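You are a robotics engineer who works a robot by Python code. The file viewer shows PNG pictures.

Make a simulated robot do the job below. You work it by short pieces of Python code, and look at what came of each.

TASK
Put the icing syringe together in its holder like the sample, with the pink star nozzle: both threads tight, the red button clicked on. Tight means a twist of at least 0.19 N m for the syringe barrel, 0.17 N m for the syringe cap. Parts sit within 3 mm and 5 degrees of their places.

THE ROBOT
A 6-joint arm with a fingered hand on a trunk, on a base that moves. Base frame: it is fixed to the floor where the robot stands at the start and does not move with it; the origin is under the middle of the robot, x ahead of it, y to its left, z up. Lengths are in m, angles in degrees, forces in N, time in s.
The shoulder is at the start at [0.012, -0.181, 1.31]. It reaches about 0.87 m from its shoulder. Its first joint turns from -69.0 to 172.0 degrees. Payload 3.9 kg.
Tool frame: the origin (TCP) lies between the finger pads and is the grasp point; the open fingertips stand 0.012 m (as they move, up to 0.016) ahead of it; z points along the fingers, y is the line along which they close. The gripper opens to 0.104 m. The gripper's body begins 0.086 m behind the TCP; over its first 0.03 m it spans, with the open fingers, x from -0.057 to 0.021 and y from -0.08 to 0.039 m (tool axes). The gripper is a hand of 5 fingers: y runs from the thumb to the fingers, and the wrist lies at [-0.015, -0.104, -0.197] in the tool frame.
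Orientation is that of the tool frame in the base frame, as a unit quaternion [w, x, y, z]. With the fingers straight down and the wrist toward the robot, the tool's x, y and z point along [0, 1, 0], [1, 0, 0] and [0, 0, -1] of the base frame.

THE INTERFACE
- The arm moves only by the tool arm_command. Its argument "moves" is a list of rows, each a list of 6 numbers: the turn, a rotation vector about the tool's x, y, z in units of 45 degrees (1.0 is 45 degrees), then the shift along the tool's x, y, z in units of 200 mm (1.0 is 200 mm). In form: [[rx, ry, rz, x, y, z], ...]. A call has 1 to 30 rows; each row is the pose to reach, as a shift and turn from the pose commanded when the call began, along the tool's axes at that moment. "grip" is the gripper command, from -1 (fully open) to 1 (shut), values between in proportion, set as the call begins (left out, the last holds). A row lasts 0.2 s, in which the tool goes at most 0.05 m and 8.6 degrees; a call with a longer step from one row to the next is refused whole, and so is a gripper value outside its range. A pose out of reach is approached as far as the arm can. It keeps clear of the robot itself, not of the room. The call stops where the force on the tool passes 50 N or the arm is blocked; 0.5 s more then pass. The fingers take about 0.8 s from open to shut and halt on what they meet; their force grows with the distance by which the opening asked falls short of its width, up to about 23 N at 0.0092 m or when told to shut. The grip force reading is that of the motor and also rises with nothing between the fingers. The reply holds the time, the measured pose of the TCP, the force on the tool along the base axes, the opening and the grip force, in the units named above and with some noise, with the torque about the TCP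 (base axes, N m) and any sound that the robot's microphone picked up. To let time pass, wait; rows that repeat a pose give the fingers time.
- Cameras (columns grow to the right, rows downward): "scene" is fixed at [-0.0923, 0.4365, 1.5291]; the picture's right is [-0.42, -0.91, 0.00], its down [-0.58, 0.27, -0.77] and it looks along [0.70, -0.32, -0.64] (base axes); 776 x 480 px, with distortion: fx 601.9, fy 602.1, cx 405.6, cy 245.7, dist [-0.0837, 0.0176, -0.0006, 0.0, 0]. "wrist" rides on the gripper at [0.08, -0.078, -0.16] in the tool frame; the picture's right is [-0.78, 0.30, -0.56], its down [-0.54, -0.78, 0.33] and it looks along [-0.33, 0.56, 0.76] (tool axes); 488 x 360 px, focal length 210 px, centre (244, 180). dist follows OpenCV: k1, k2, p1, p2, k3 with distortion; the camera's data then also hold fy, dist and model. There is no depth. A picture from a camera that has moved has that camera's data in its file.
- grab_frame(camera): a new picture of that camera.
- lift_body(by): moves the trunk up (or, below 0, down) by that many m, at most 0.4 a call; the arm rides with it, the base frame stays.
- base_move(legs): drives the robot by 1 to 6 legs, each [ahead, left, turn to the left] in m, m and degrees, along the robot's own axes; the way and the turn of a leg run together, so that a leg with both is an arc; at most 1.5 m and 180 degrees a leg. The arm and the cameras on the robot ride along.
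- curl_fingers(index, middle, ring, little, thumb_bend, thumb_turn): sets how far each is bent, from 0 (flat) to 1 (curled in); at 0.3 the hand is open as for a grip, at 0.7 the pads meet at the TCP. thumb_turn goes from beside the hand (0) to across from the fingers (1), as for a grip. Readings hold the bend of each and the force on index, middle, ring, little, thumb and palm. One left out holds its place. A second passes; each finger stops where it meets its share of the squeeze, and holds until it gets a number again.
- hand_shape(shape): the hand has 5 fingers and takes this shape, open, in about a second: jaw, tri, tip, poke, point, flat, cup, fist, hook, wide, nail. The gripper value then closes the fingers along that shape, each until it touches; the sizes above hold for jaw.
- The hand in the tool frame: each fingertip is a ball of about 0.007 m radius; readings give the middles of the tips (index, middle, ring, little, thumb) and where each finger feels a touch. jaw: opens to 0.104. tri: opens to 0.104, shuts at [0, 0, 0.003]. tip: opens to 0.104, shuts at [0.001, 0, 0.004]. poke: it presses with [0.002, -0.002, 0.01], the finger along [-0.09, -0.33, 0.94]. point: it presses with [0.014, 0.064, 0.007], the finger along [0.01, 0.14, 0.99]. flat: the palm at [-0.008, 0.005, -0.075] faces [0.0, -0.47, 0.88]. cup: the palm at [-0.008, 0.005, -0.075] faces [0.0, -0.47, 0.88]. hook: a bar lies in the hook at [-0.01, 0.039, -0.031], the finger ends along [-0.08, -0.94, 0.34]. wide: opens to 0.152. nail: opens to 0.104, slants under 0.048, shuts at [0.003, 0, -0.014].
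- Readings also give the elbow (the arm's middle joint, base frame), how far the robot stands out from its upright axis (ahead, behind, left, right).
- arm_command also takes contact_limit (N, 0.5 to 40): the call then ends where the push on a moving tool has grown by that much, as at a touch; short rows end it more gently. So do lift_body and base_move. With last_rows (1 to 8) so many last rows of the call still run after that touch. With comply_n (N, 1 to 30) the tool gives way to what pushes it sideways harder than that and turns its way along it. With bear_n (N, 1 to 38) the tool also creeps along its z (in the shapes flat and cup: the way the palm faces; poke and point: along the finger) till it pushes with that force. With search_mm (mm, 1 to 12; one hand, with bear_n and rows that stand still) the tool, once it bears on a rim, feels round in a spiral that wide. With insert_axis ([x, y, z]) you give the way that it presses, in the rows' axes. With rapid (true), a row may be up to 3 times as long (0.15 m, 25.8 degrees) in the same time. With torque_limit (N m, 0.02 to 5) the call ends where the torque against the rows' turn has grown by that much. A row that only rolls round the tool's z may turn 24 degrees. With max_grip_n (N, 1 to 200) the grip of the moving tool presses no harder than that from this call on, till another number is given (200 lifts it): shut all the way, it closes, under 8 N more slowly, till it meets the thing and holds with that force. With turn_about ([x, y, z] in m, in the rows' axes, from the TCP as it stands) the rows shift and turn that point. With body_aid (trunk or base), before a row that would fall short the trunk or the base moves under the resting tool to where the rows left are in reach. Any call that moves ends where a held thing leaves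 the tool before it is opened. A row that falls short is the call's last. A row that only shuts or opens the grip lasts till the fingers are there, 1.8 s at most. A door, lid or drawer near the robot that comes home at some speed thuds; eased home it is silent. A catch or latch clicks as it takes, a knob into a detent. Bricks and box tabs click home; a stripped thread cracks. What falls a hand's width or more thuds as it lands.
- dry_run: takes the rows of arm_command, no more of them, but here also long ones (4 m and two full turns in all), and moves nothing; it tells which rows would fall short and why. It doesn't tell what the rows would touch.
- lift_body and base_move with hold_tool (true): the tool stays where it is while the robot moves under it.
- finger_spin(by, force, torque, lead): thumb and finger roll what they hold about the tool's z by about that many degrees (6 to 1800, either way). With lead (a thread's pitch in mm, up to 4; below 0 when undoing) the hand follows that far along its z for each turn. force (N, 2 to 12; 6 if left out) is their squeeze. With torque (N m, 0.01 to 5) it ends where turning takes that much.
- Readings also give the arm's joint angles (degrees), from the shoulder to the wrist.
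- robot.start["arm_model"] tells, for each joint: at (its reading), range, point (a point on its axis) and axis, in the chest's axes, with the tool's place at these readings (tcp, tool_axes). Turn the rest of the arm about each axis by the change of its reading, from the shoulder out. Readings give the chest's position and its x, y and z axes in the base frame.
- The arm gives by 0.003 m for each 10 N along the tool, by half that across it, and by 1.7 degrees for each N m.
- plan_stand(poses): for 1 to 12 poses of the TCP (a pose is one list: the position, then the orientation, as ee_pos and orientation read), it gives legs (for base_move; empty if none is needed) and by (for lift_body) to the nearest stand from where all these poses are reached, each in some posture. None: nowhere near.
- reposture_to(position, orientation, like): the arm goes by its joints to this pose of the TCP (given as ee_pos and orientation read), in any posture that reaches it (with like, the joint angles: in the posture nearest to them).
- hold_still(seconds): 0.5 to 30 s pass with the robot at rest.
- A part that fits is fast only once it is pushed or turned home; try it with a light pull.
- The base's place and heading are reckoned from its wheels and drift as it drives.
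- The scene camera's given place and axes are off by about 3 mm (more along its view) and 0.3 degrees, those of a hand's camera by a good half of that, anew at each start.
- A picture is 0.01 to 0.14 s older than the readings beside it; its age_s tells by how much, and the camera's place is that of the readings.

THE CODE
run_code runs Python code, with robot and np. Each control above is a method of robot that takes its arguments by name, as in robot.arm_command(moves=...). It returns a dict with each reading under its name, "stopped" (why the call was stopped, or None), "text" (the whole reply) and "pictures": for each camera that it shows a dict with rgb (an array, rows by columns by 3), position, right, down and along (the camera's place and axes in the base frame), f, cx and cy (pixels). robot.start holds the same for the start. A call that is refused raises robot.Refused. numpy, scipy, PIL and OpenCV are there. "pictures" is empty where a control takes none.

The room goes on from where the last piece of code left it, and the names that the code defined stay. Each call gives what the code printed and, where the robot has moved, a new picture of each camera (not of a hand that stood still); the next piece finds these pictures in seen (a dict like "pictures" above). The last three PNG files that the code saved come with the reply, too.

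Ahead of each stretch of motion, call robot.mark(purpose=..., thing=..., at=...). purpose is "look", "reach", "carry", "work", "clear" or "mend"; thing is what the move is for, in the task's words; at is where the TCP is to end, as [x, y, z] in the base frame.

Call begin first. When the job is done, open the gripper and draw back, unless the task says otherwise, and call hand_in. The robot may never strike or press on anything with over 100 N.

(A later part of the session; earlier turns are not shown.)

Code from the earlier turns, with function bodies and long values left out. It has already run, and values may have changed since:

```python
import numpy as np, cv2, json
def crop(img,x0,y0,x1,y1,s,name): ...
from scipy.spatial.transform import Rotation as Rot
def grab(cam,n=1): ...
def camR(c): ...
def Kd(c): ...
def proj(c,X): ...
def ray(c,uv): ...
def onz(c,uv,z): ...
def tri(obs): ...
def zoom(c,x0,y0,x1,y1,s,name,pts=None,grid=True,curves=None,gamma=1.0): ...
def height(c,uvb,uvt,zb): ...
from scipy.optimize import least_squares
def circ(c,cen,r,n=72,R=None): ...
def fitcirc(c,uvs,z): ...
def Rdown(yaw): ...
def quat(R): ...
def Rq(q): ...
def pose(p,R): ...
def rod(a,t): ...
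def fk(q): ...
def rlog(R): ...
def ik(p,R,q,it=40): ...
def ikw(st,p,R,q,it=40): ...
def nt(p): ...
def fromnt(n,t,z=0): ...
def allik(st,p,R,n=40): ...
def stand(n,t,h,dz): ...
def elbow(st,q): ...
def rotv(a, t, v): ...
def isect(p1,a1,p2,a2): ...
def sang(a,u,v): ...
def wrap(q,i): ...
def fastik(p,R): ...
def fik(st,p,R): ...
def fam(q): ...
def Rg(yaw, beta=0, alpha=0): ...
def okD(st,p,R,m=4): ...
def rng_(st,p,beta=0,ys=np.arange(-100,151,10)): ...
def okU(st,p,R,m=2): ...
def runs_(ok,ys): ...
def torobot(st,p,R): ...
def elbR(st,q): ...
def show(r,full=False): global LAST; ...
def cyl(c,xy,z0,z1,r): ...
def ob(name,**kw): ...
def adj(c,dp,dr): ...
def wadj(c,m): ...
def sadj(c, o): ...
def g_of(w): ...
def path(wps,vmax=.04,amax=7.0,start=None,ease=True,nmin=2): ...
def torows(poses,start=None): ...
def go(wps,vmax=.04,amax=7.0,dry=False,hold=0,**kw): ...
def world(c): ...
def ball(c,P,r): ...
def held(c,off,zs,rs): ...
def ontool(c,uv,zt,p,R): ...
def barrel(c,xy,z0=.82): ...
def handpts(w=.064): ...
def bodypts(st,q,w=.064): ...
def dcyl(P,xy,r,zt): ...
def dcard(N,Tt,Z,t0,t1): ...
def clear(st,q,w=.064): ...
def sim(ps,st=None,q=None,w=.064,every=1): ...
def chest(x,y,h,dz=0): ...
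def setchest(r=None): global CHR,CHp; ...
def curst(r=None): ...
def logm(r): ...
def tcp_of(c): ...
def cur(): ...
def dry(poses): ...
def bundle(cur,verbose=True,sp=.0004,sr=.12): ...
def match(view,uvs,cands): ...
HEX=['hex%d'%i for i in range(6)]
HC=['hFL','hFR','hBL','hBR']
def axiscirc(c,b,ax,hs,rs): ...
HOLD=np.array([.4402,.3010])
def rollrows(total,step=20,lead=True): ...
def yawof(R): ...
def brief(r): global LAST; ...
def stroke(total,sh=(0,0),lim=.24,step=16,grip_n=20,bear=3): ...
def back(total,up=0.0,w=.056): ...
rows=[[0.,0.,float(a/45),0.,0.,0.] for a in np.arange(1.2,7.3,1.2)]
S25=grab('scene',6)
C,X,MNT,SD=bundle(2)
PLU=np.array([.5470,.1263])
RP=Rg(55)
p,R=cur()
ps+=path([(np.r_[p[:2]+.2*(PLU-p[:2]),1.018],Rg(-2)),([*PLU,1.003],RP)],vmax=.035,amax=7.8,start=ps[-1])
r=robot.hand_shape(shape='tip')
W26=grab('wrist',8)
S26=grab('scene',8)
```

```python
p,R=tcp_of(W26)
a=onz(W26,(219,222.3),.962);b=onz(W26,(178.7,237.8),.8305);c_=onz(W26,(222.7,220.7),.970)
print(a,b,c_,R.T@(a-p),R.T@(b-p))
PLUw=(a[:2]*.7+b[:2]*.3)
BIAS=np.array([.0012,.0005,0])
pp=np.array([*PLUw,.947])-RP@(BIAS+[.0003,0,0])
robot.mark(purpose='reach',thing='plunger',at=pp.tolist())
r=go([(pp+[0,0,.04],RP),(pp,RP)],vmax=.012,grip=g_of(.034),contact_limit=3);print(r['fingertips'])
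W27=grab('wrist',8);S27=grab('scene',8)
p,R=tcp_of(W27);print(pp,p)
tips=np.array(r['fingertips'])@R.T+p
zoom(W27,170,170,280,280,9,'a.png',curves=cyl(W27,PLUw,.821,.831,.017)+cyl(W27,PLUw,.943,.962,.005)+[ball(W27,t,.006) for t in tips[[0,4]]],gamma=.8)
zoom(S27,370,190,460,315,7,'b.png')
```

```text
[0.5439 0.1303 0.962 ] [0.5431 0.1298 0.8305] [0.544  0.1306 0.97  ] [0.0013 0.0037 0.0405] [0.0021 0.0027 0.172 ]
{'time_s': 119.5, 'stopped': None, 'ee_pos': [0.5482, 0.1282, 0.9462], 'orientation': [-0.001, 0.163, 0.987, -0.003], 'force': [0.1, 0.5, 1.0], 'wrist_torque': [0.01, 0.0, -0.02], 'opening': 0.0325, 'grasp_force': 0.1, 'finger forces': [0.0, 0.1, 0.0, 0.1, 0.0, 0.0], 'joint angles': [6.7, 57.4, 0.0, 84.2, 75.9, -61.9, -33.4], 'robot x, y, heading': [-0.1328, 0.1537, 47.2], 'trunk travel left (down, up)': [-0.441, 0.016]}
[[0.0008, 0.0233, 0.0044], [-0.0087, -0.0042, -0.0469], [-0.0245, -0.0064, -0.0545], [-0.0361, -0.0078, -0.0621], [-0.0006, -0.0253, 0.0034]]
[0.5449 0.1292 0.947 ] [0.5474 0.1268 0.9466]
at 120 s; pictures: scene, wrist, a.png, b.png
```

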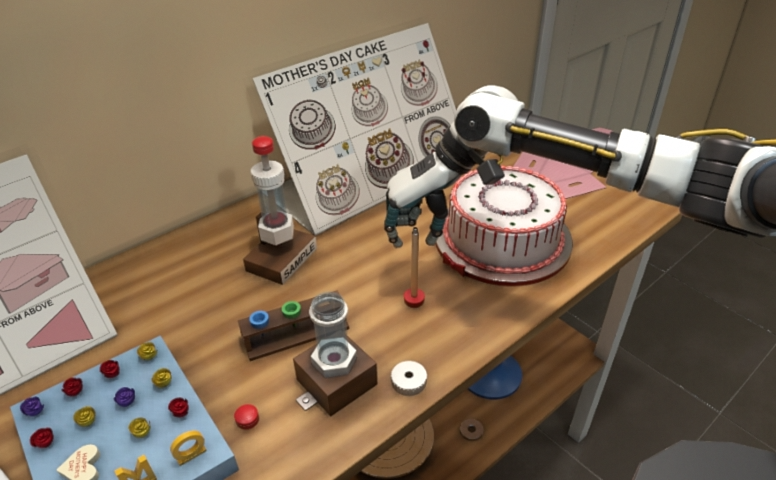

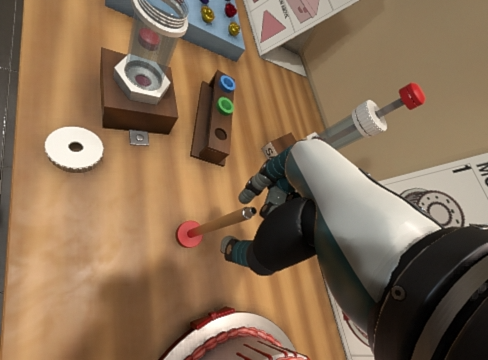

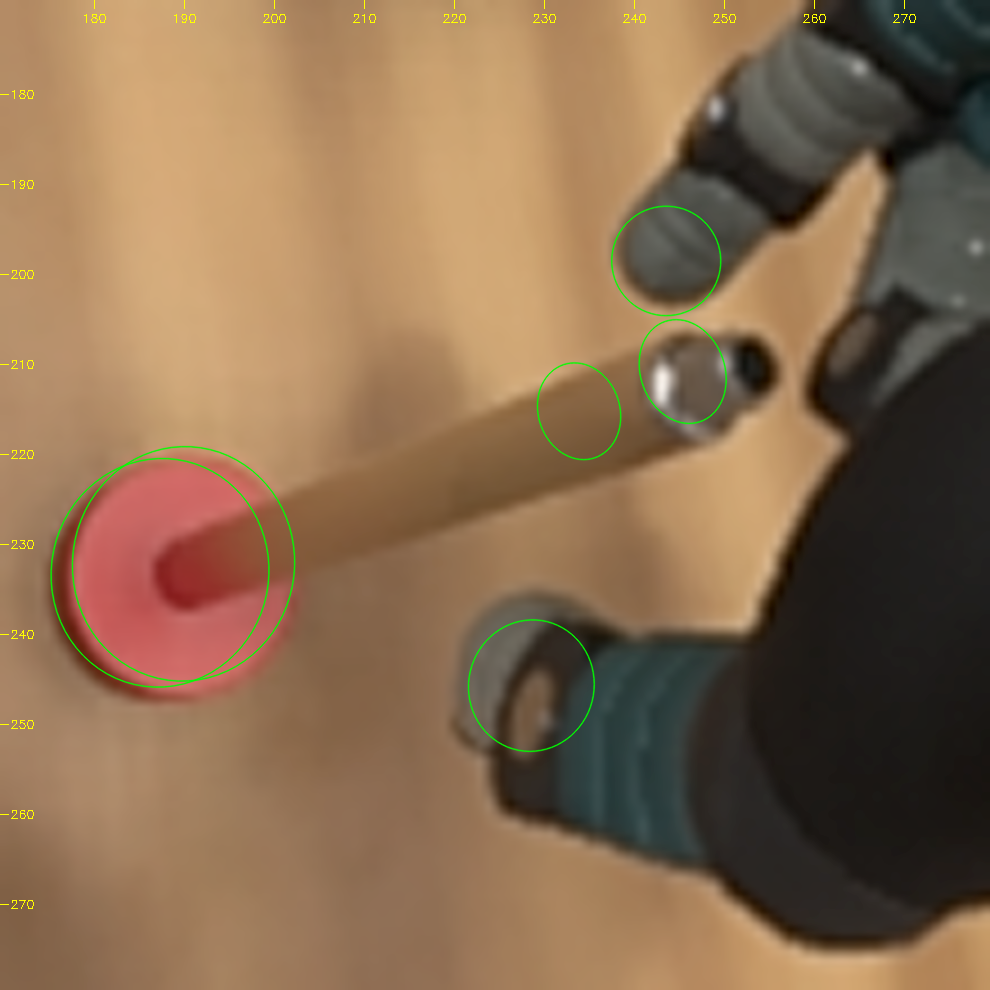

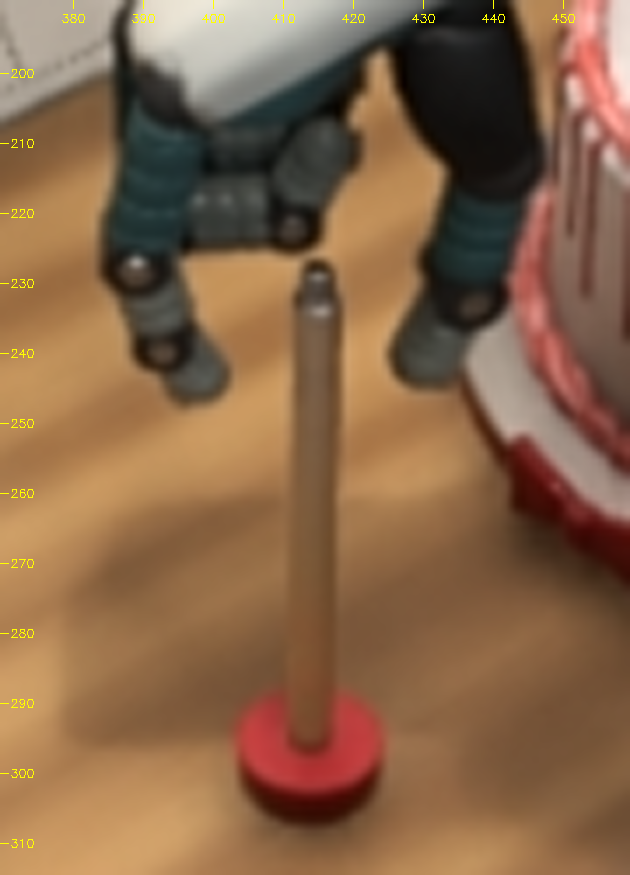

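```python
a=R.T@(onz(W27,(246.7,212.3),.962)-p);b=R.T@(onz(W27,(190,233),.8305)-p);print(a,b)
rod_t=a+(b-a)*(0.004-a[2])/(b[2]-a[2]);print(rod_t)
sh=rod_t[:2]-np.array([.0008,0]);print(sh)
row=[0.,0.,0.,float(sh[0]/.2),float(.5*sh[1]/.2),0.]
robot.mark(purpose='reach',thing='plunger',at=pp.tolist())
r=robot.arm_command(moves=[row]*7,grip=1,max_grip_n=7.5);brief(r);print(r['fingertips'],r.get('touch'))
W28=grab('wrist',8);S28=grab('scene',8)
p,R=tcp_of(W28);PPLU=p.copy()
zoom(W28,170,170,280,280,9,'a.png',curves=cyl(W28,PLUw,.821,.831,.017)+cyl(W28,PLUw,.943,.962,.005),gamma=.8)
zoom(S28,370,190,460,315,7,'b.png')
```

```text
[ 0.003   0.0013 -0.0154] [0.0044 0.0011 0.1161]
[0.0032 0.0013 0.004 ]
[0.0024 0.0013]
t 121.4 pos [0.5454, 0.1289, 0.9466] yaw 54.8 F [-0.1, -0.2, -0.7] [0.05, 0.03, 0.36] T [0.0, -0.01, 0.02] open 0.0064 grip 7.3 [7.5, 0.0, 0.0, 0.0, 7.5, 0.1] | None []
[[0.0003, 0.0092, 0.0035], [-0.0082, -0.003, -0.0529], [-0.025, -0.0074, -0.0607], [-0.0353, -0.0075, -0.0665], [0.0003, -0.0112, 0.0028]] [[0.0014, 0.0049, 0.0044], None, None, None, [0.0, -0.0062, 0.0034]]
at 121 s; pictures: scene, wrist, a.png, b.png
```

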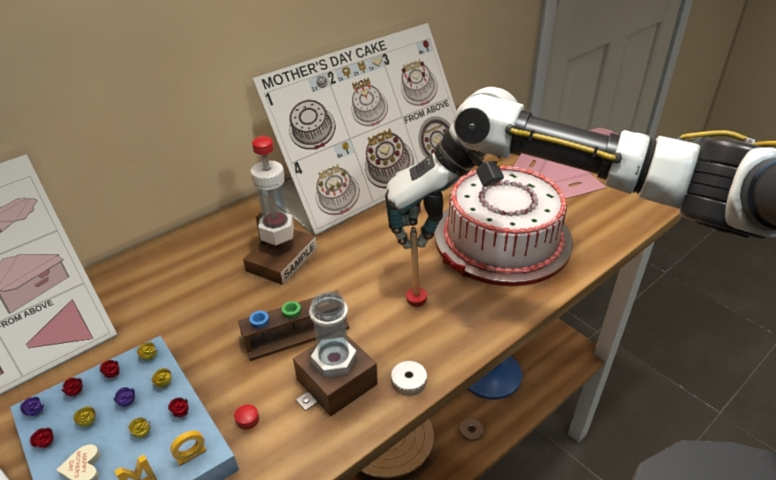

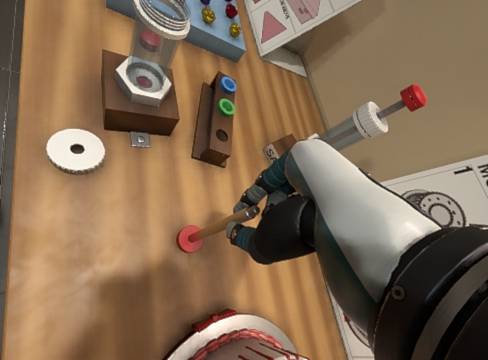

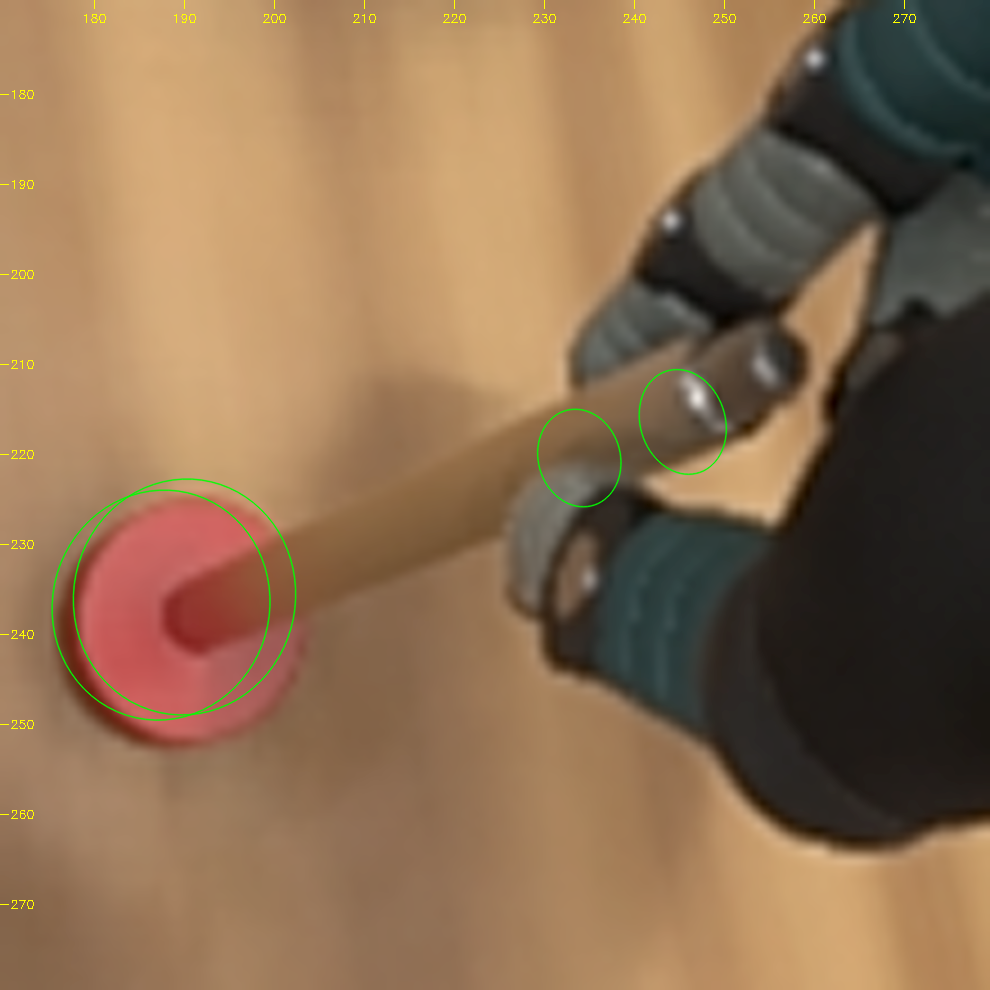

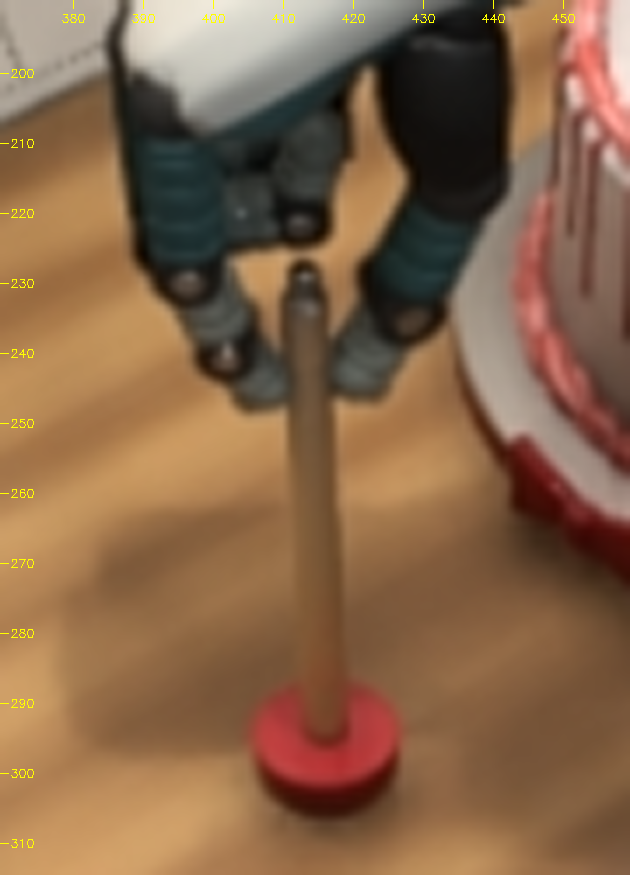

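```python
p,R=tcp_of(W28)
ta=ontool(W28,(249.8,212.3),-.0154,p,R);tb=ontool(W28,(191,238.3),.116,p,R);print(ta,tb)
def upright(Rbase,d):
    """tool rotation near Rbase that makes tool-direction d point straight down"""
    d=d/np.linalg.norm(d);w=Rbase@d;ax=np.cross(w,[0,0,-1.]);s=np.linalg.norm(ax)
    return Rot.from_rotvec(ax/max(s,1e-9)*np.arcsin(s)).as_matrix()@Rbase
dvec=(tb-ta)/np.linalg.norm(tb-ta);print('lean',np.degrees(dvec[:2]))
RI=upright(Rg(60),dvec);pb_t=tb+dvec*.010
pi=np.array([*HOLD,.997])-RI@pb_t;print(pi)
wp=[(p+[0,0,.02],R),(p*.8+pi*.2+[0,0,.04],R),(np.r_[(p*.35+pi*.65)[:2],pi[2]+.003],RI),(pi+[0,0,.003],RI),(pi,RI)]
ps=path(wp,vmax=.026,amax=5);sim(ps,w=.01,every=3)
print([ (np.round(np.linalg.norm((a+b@pb_t)[:2]-HOLD),3),np.round((a+b@pb_t)[2],3)) for a,b in ps])
d=dry(ps)
if 'every row is in reach' in d['text']:
    robot.mark(purpose='carry',thing='plunger',at=[*HOLD.tolist(),1.005])
    r=robot.arm_command(moves=torows(ps));brief(r);print(r['fingertips'])
    W29=grab('wrist',8);S29=grab('scene',8)
    zoom(W29,150,180,280,280,8,'a.png',gamma=.8)
    zoom(S29,270,180,380,380,5,'b.png',gamma=.8)
```

```text
[ 0.0001  0.0029 -0.0154] [ 0.0001 -0.0044  0.116 ]
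lean [ 0.0062 -3.1784]
[0.4398 0.299  1.1231]
0 [0.546 0.131 0.962] [7, 59, 85, 77, -63, -32]  {'plun': -6}
3 [0.524 0.167 1.026] [8, 63, 97, 75, -66, -19]  {'plun': 53}
6 [0.497 0.209 1.084] [13, 62, 105, 75, -72, -13]  {}
9 [0.466 0.258 1.126] [23, 52, 111, 68, -85, -8]  {}
12 [0.44  0.299 1.123] [27, 39, 113, 57, -94, -7]  {}
[(np.float64(0.204), np.float64(0.836)), (np.float64(0.192), np.float64(0.858)), (np.float64(0.177), np.float64(0.879)), (np.float64(0.162), np.float64(0.9)), (np.float64(0.144), np.float64(0.919)), (np.float64(0.126), np.float64(0.938)), (np.float64(0.108), np.float64(0.958)), (np.float64(0.09), np.float64(0.977)), (np.float64(0.073), np.float64(0.997)), (np.float64(0.048), np.float64(1.0)), (np.float64(0.023), np.float64(1.0)), (np.float64(0.005), np.float64(1.0)), (np.float64(0.0), np.float64(0.997))]
every row is in reach
t 124.6 pos [0.4376, 0.297, 1.1219] yaw 60.3 F [0.1, 0.1, -0.7]  T [0.0, 0.01, 0.03] open 0.0055 grip 8.0 [7.3, 0.1, 0.0, 0.0, 7.3, 0.1] | None []
[[0.0003, 0.0092, 0.0035], [-0.0091, -0.0017, -0.0593], [-0.0249, -0.0057, -0.0642], [-0.0372, -0.0057, -0.0704], [0.0003, -0.0112, 0.0028]]
at 125 s; pictures: scene, wrist, a.png, b.png
```

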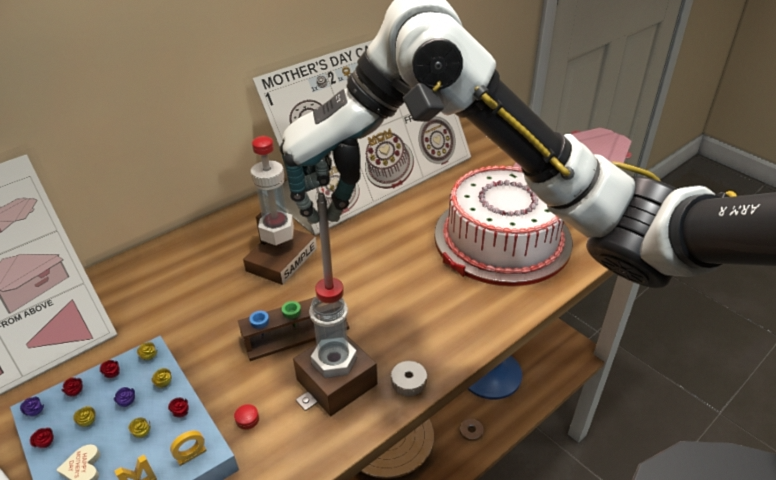

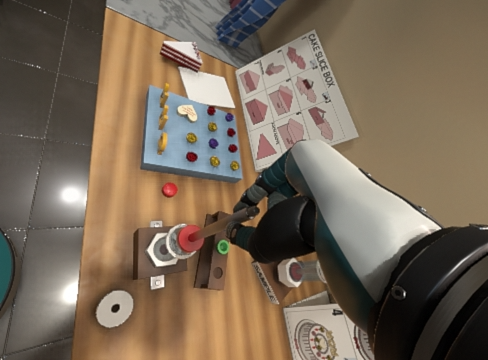

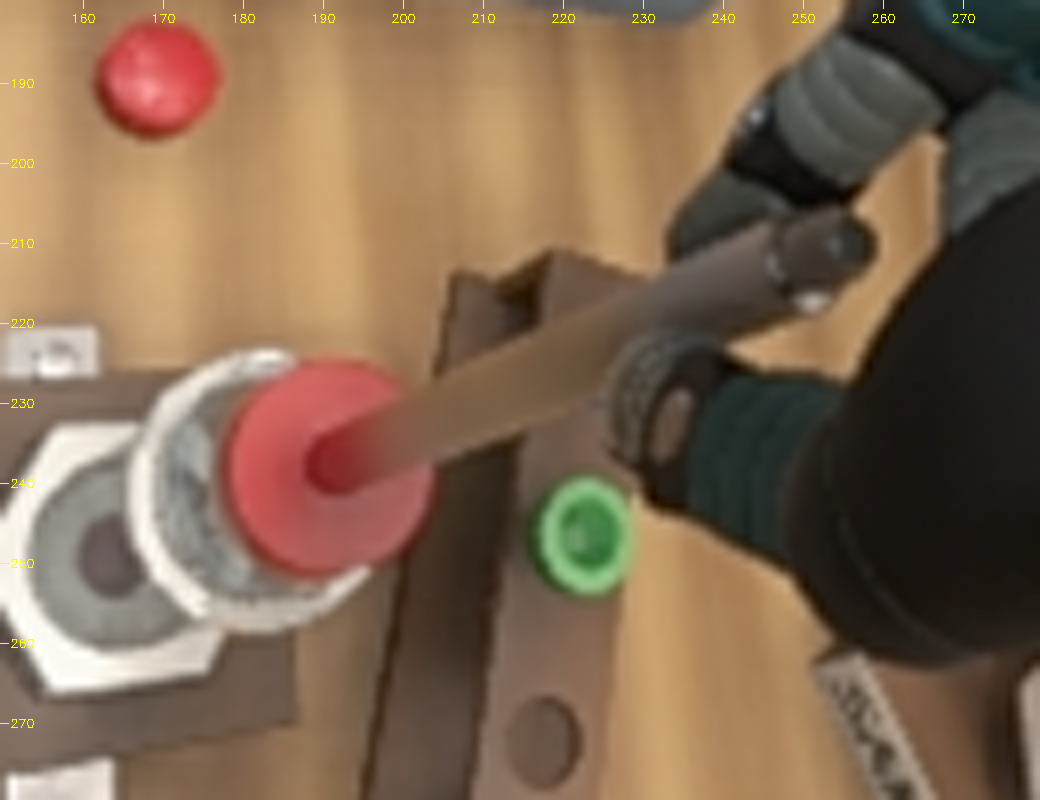

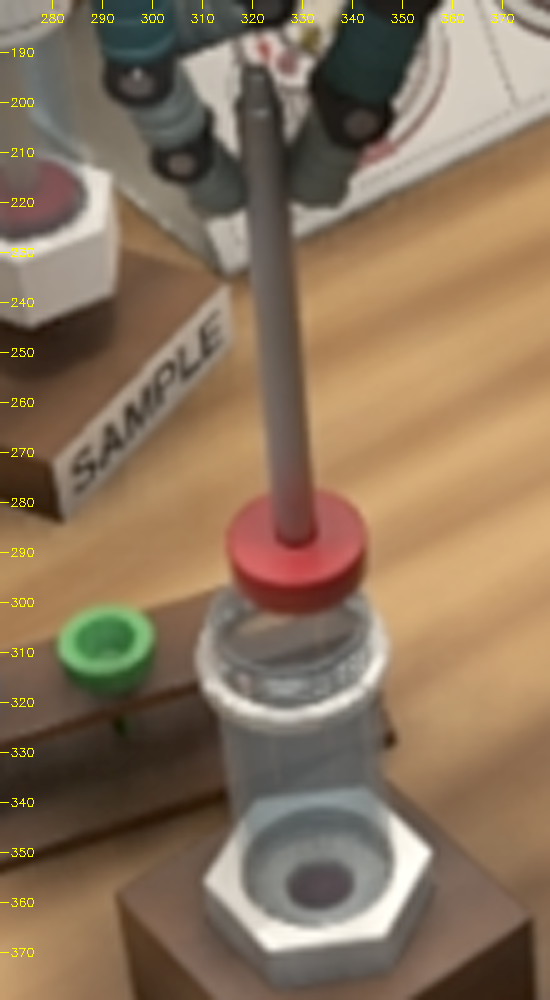

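```python
CS=C['S']
def reloc(W,pts,sp=.003,sr=.3):
    W=wadj(W,MNT);Pp=np.array([a for a,b in pts]);U=np.array([b for a,b in pts])
    f=lambda x:np.r_[((proj(adj(W,x[:3],x[3:]),Pp)-U)/.3).ravel(),x[:3]/sp,x[3:]/np.radians(sr)]
    s=least_squares(f,np.zeros(6),x_scale=1e-3);print('reloc',s.x[:3]*1e3,np.degrees(s.x[3:]),'res',(s.fun[:-6]*.3).round(1))
    return adj(W,s.x[:3],s.x[3:])
def ellc(uvs):
    return np.array(cv2.fitEllipse(np.array(uvs,np.float32))[0])
zoom(W29,90,210,210,330,9,'a.png',gamma=.9,pts=[proj(wadj(W29,MNT),X[k])[0] for k in HC+HEX+['cap']])
zoom(S29,300,270,360,335,14,'b.png',gamma=.9)
zoom(W29,160,215,210,265,18,'c.png',gamma=.9)
```

```text
at 125 s; pictures: a.png, b.png, c.png
```

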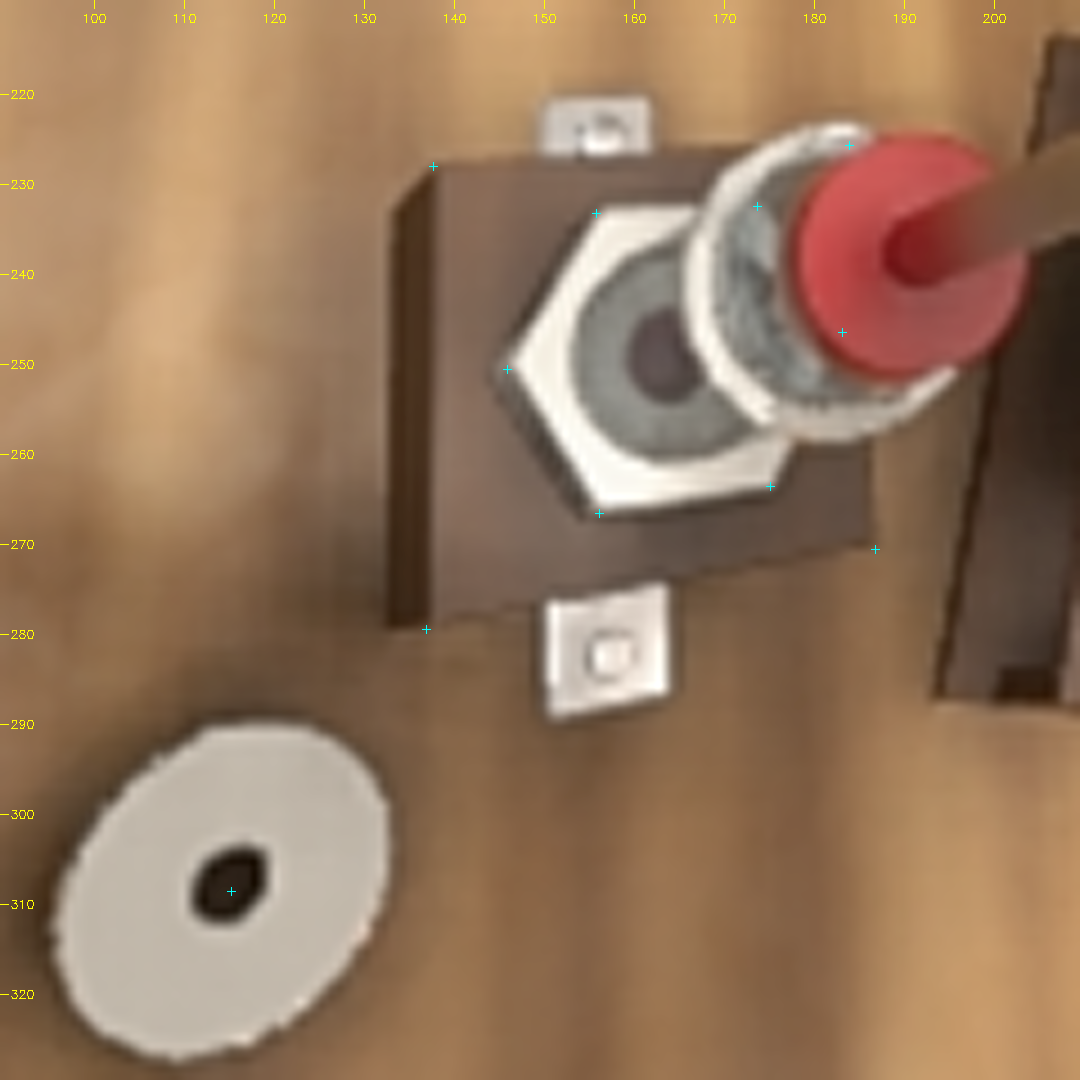

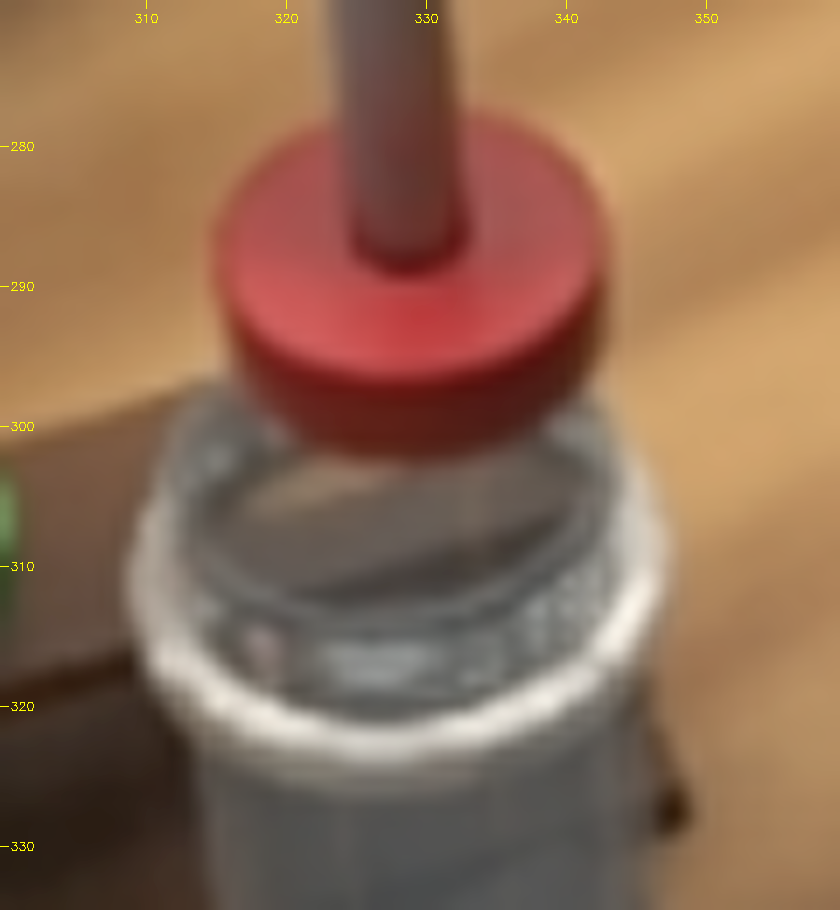

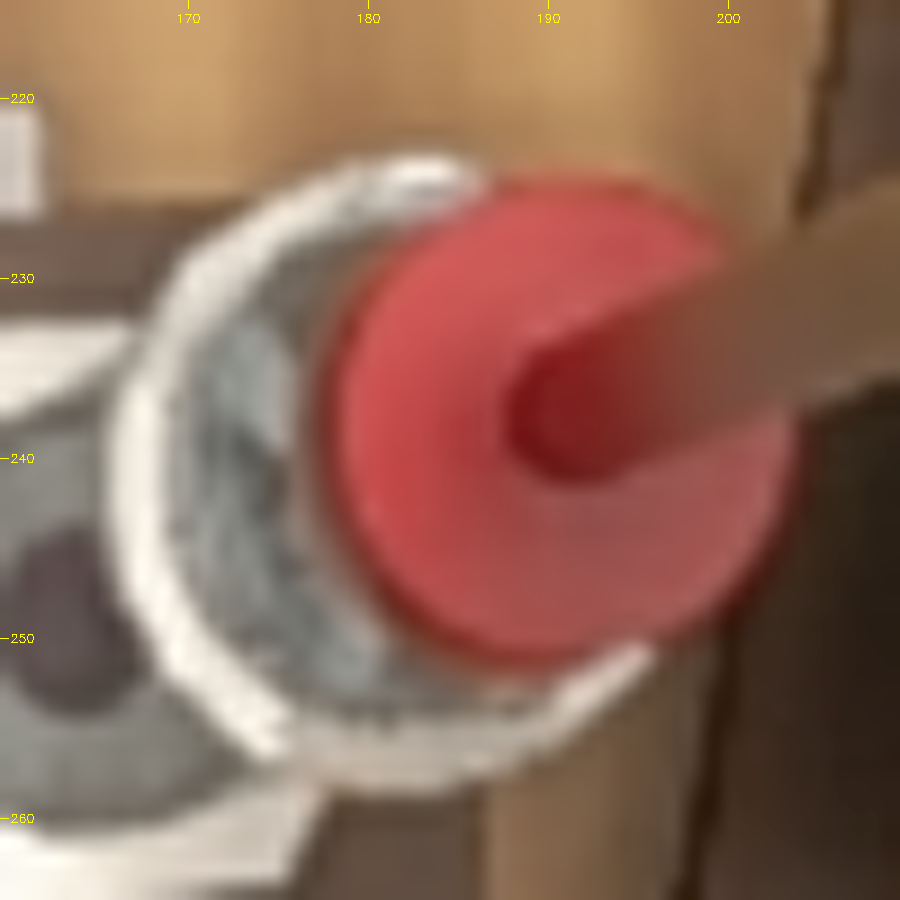

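```python
def fit3(obs,z0):
    def f(x):
        return np.concatenate([[np.linalg.norm(onz(c,u,x[2])[:2]-x[:2])-x[3] for u in us] for c,us in obs])*1e3
    c0=np.mean([onz(obs[0][0],u,z0) for u in obs[0][1]],0)
    s=least_squares(f,[*c0,.02],x_scale=1e-3);return s.x[:3],round(s.x[3],4),np.abs(s.fun).max().round(2)
CW=reloc(W29,[(X['hFL'],(138,227.7)),(X['hFR'],(137.3,279)),(X['hBR'],(186.5,269.8)),(X['cap'],(115,307.8))])
fl=fit3([(CS,[(308.7,311),(347.5,308.5),(327,323.8),(314.5,320.3),(341,319.5),(345,301.5)]),(CW,[(165.6,241),(183,223.1),(182,258.8),(170,228.7),(171,254),(192,255)])],.97)
ps_=fit3([(CS,[(314.8,288),(342.9,286),(328,296.9),(320,279.6),(337,278.8),(319,294.3),(338.5,293.5)]),(CW,[(178.3,238),(191,224.4),(203.7,238),(190,251.2),(182,228.5),(200,247.3),(182,247.5)])],1.005)
print(fl,ps_);print('offset',(ps_[0]-fl[0])*1e3)
tp=tri([(CS,(321,200.5)),(CW,(249.8,212.3))]);print(tp,'lean deg',np.degrees((tp[0]-ps_[0])[:2]/.131))
bh=tri([(CS,(333.5,356.8)),(CW,(163.5,249))]);print(bh,'barrel lean',np.degrees((fl[0]-bh[0])[:2]/.094))
print(np.mean([X[k] for k in HC],0),tcp_of(W29))
```

```text
reloc [-0.8409 -0.7974  0.7545] [-0.0238 -0.1079  0.0461] res [-0.2 -0.1 -0.3 -0.2  0.2  0.3  0.3 -0. ]
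(array([0.4399, 0.3   , 0.9713]), np.float64(0.0251), np.float64(0.48)) (array([0.4372, 0.2964, 1.0122]), np.float64(0.0174), np.float64(0.68))
offset [-2.7157 -3.6117 40.9162]
(array([0.4357, 0.2943, 1.1439]), [array([0.02, 0.02]), array([ 0.03, -0.01])]) lean deg [-0.6397 -0.884 ]
(array([0.439 , 0.3002, 0.8777]), [array([0.44, 0.13]), array([ 0.29, -0.27])]) barrel lean [ 0.5605 -0.1203]
[0.4398 0.3003 0.869 ] (array([0.4378, 0.2955, 1.1229]), array([[-0.9735,  0.2285,  0.0078],
       [ 0.2285,  0.9721,  0.0523],
       [ 0.0043,  0.0527, -0.9986]]))
at 125 s; pictures: none, as the robot has not moved
```

```python
FL=fl[0].copy()
p,R=cur()
def fixpose(p,R,pt,lean,dxyz):
    """rotate about world point pt so that direction lean becomes vertical, then shift"""
    d=lean/np.linalg.norm(lean);ax=np.cross(d,[0,0,1.]);Q=Rot.from_rotvec(ax).as_matrix()
    return pt+Q@(p-pt)+dxyz,Q@R
pt=p+R@tb
p1,R1=fixpose(p,R,pt,tp[0]-ps_[0],np.array([.0027,.0036,0]))
robot.mark(purpose='carry',thing='plunger',at=[*HOLD.tolist(),1.005])
ps=[(p+(p1-p)*.5+[0,0,-.002],R1),(p1+[0,0,-.005],R1),(p1+[0,0,-.009],R1),(p1+[0,0,-.012],R1),(p1+[0,0,-.013],R1)]
r=robot.arm_command(moves=torows(ps));brief(r);print(cur()[0]-p,p1-p)
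W30=grab('wrist',8);S30=grab('scene',8)
zoom(W30,90,200,210,330,8,'a.png',gamma=.9,pts=[proj(wadj(W30,MNT),X[k])[0] for k in HC+['cap']])
zoom(S30,300,270,360,335,14,'b.png',gamma=.9)
zoom(W30,160,215,210,265,18,'c.png',gamma=.9)
```

```text
t 126.0 pos [0.4429, 0.3024, 1.108] yaw 60.1 F [-0.8, 0.7, -0.5]  T [-0.01, -0.01, 0.0] open 0.0055 grip 7.1 [7.3, 0.0, 0.0, 0.0, 7.3, 0.1] | None []
[ 0.0056  0.0064 -0.0132] [0.004  0.0054 0.    ]
at 126 s; pictures: scene, wrist, a.png, b.png, c.png
```

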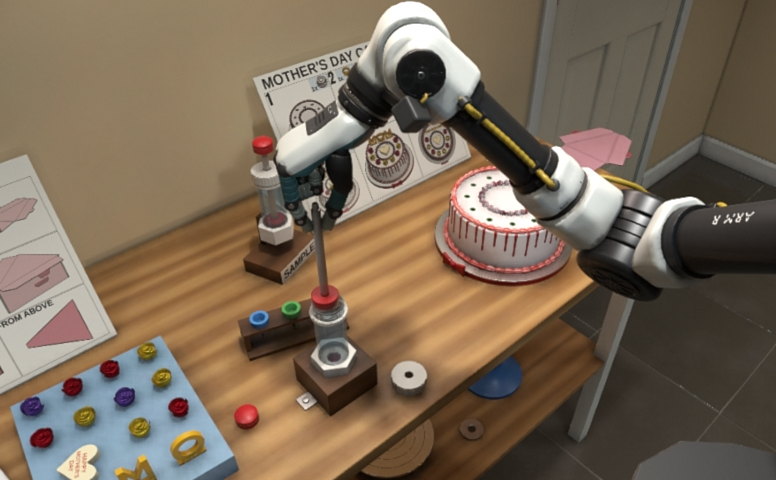

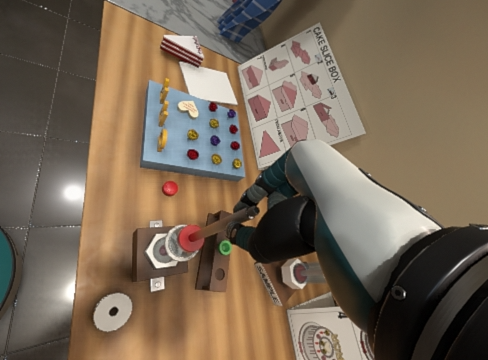

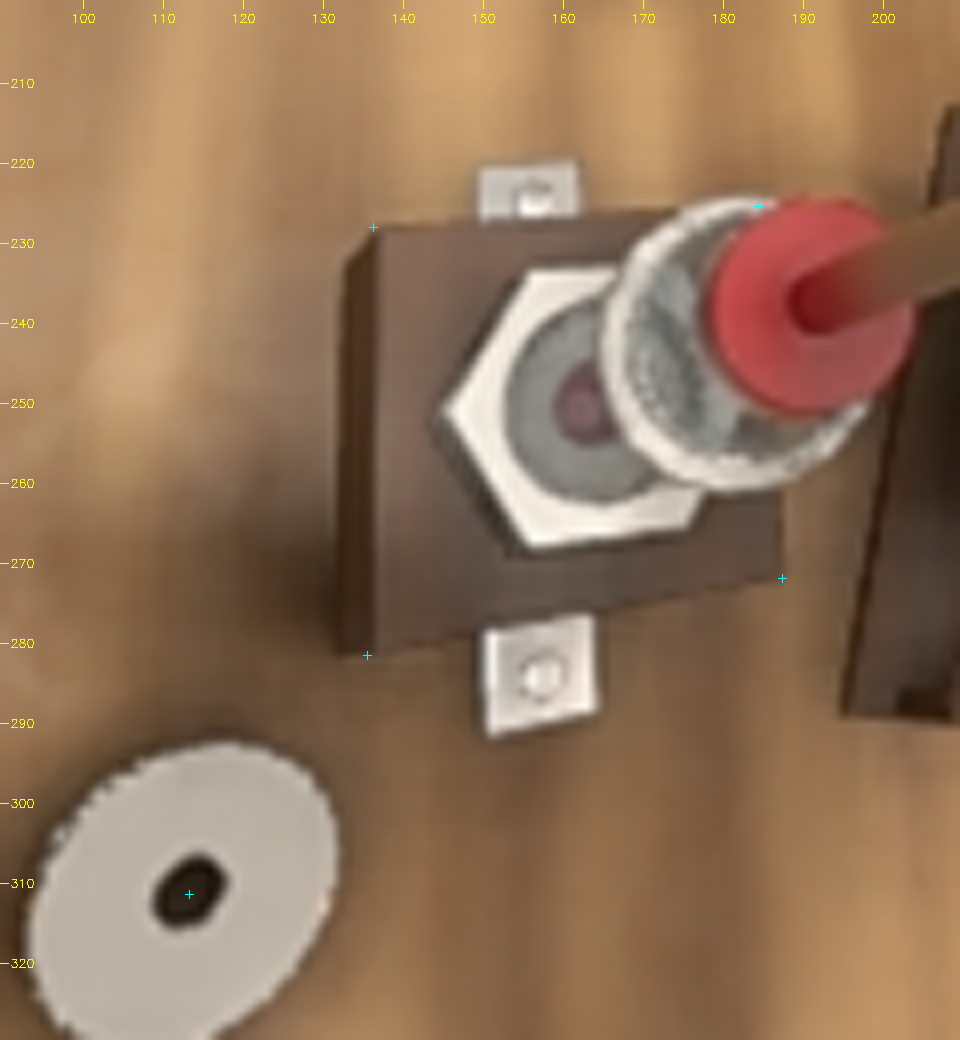

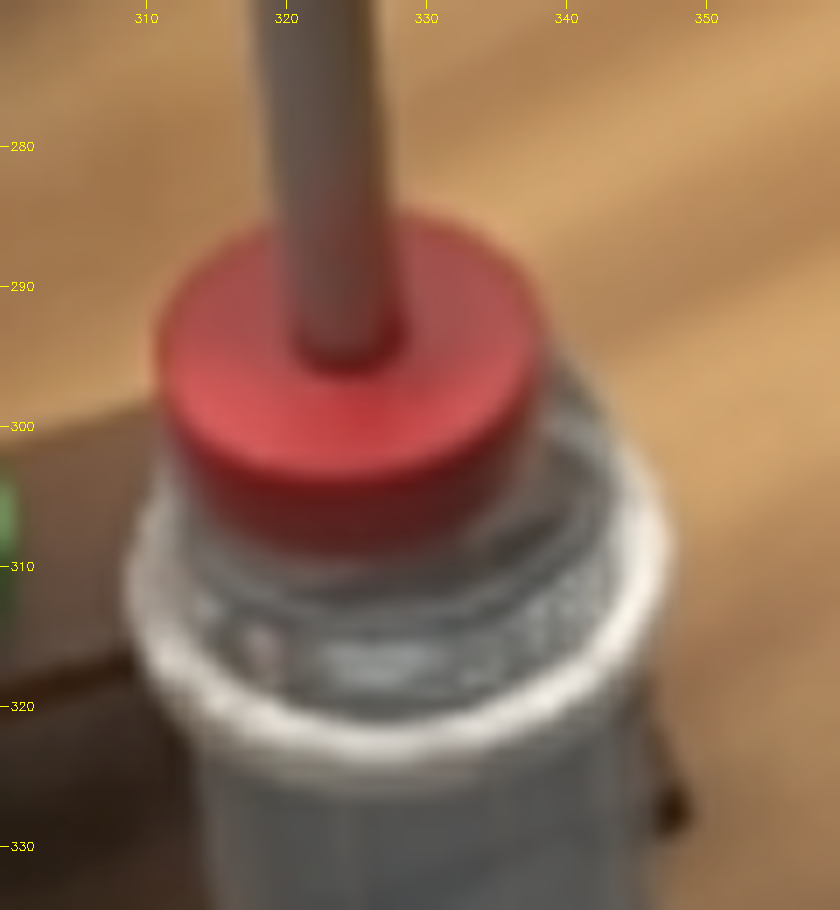

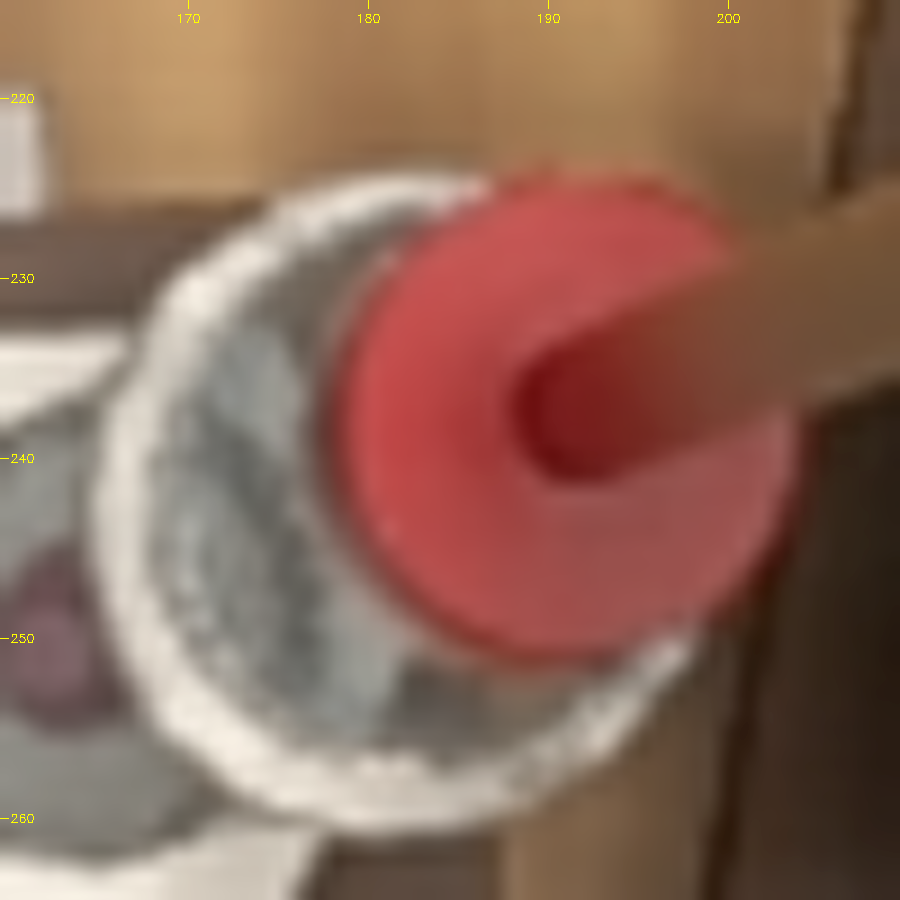

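```python
CW=reloc(W30,[(X['hFL'],(136.7,227.8)),(X['hFR'],(136.2,281.2)),(X['hBR'],(187.4,271.7)),(X['cap'],(113.3,310.9))])
fl=fit3([(CS,[(308.5,311),(347.5,308.5),(327,323.8),(314.5,320.3),(341,319.5),(345,301.5)]),(CW,[(164.7,243),(183,224.1),(181,261.1),(169,230.2),(170,256.5),(193,256.7)])],.97)
ps_=fit3([(CS,[(310.5,295),(338.4,293),(323.5,303.6),(315.5,287),(333,286),(315,301.3),(334,300.3)]),(CW,[(178.5,238),(191.5,224.3),(204,238),(190,251.2),(182.2,228.5),(200.2,247.3),(182.2,247.5)])],1.0)
print(fl,ps_);print('offset',(ps_[0]-fl[0])*1e3)
```

```text
reloc [-1.0253 -0.4746  0.2476] [-0.018  -0.075   0.1249] res [-0.  -0.  -0.4 -0.   0.1  0.   0.3  0.1]
(array([0.4401, 0.2999, 0.971 ]), np.float64(0.0251), np.float64(0.46)) (array([0.4416, 0.3019, 0.9985]), np.float64(0.0173), np.float64(0.36))
offset [ 1.5744  1.9858 27.556 ]
at 126 s; pictures: none, as the robot has not moved
```

```python
p,R=cur()
d=np.array([-.0016,-.002,0])
ps=[(p+d+[0,0,-z],R) for z in (0.0005,.002,.004,.006,.008,.011,.014,.018,.022)]
robot.mark(purpose='carry',thing='plunger',at=[*HOLD.tolist(),1.005])
r=robot.arm_command(moves=torows(ps),contact_limit=2.5);brief(r);print(cur()[0]-p)
W31=grab('wrist',8);S31=grab('scene',8)
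zoom(S31,300,270,360,335,14,'b.png',gamma=.9)
zoom(W31,160,200,270,270,10,'c.png',gamma=.9)
```

```text
t 128.2 pos [0.4431, 0.3013, 1.0868] yaw 60.1 F [0.2, 0.6, -1.3]  T [0.01, -0.01, 0.02] open 0.0048 grip 8.0 [7.5, 0.0, 0.1, 0.0, 7.5, 0.0] | None []
[-0.0012 -0.001  -0.0213]
at 128 s; pictures: scene, wrist, b.png, c.png
```

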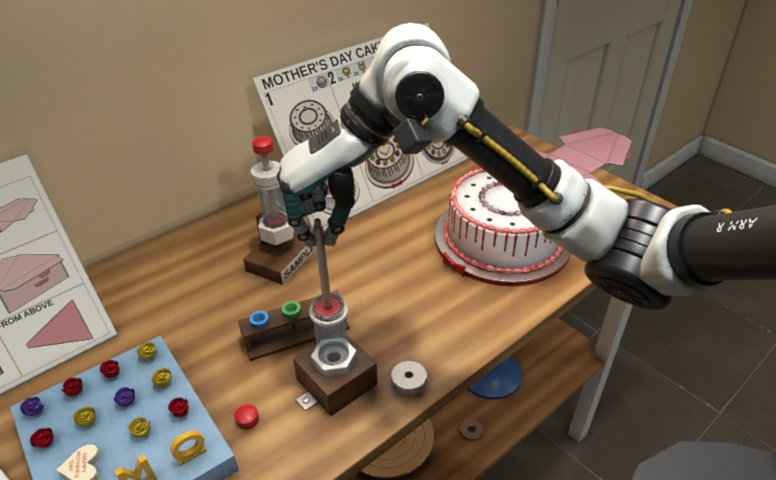

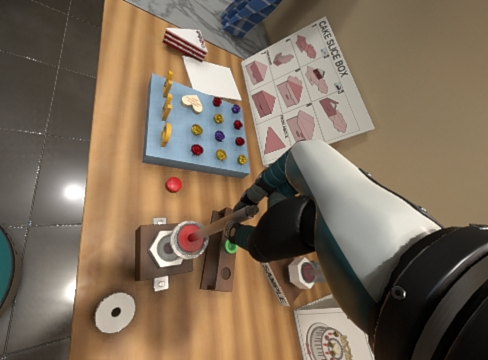

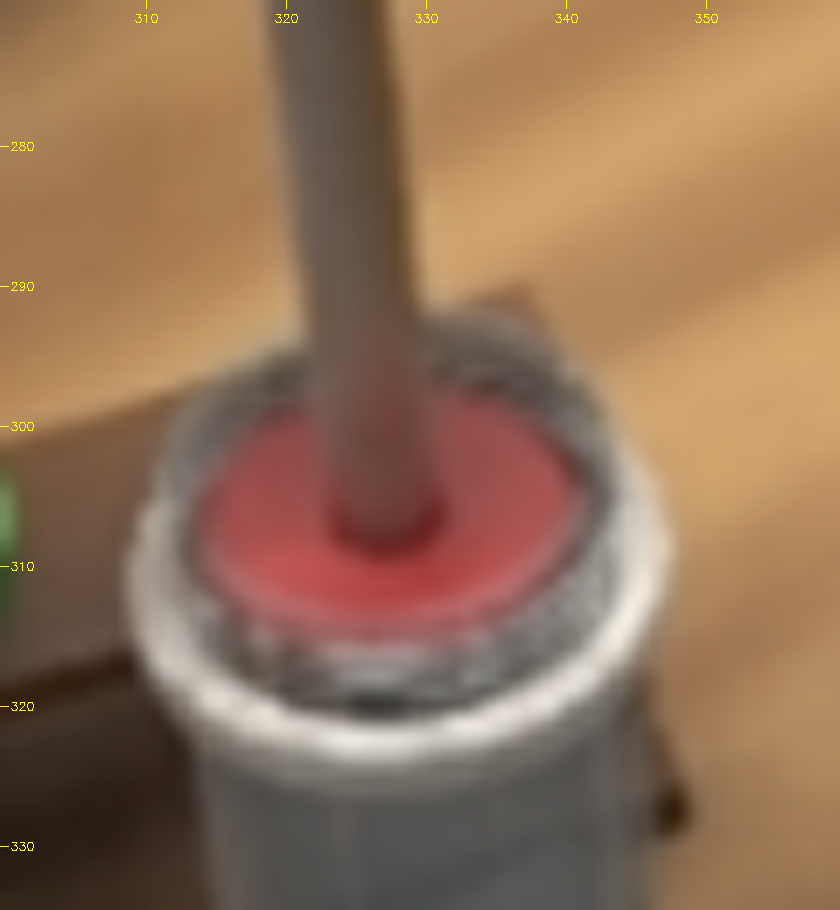

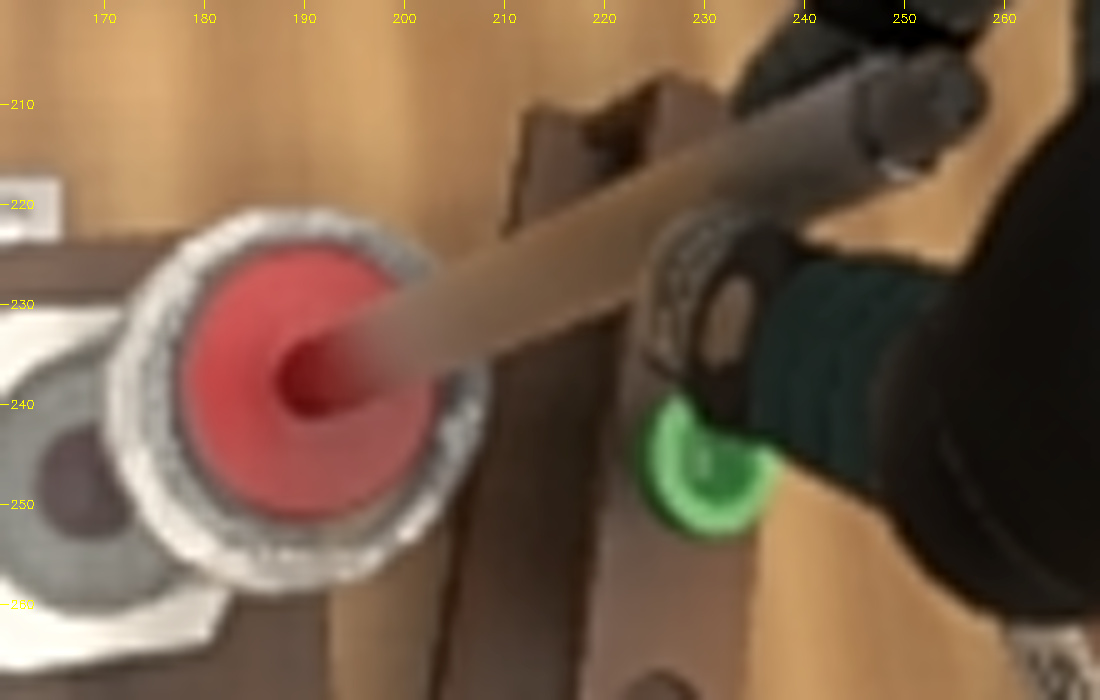

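```python
p,R=cur()
ps=[(p+np.array([-.0007,-.0005,0])*min(1,z/.02)+[0,0,-z],R) for z in list(np.arange(.005,.081,.005))+[.083,.086,.088,.090,.092]]
robot.mark(purpose='carry',thing='plunger',at=[*HOLD.tolist(),.998])
r=robot.arm_command(moves=torows(ps),contact_limit=3);brief(r);print(cur()[0]-p)
W32=grab('wrist',8);S32=grab('scene',8)
zoom(S32,290,250,380,385,7,'b.png',gamma=.9)
zoom(W32,160,180,280,280,8,'c.png',gamma=.9)
```

```text
t 132.7 pos [0.4405, 0.3004, 1.0025] yaw 60.1 F [-0.3, -1.0, 0.1]  T [0.01, 0.0, 0.01] open 0.0064 grip 7.4 [7.8, 0.1, 0.1, 0.0, 7.9, 0.0] | stopped in row 20: the force on the tool changed by as much as was asked; the commanded pose now lies on the row's line, as far along as the tool got []
[-0.0007  0.0005 -0.0858]
at 133 s; pictures: scene, wrist, b.png, c.png
```

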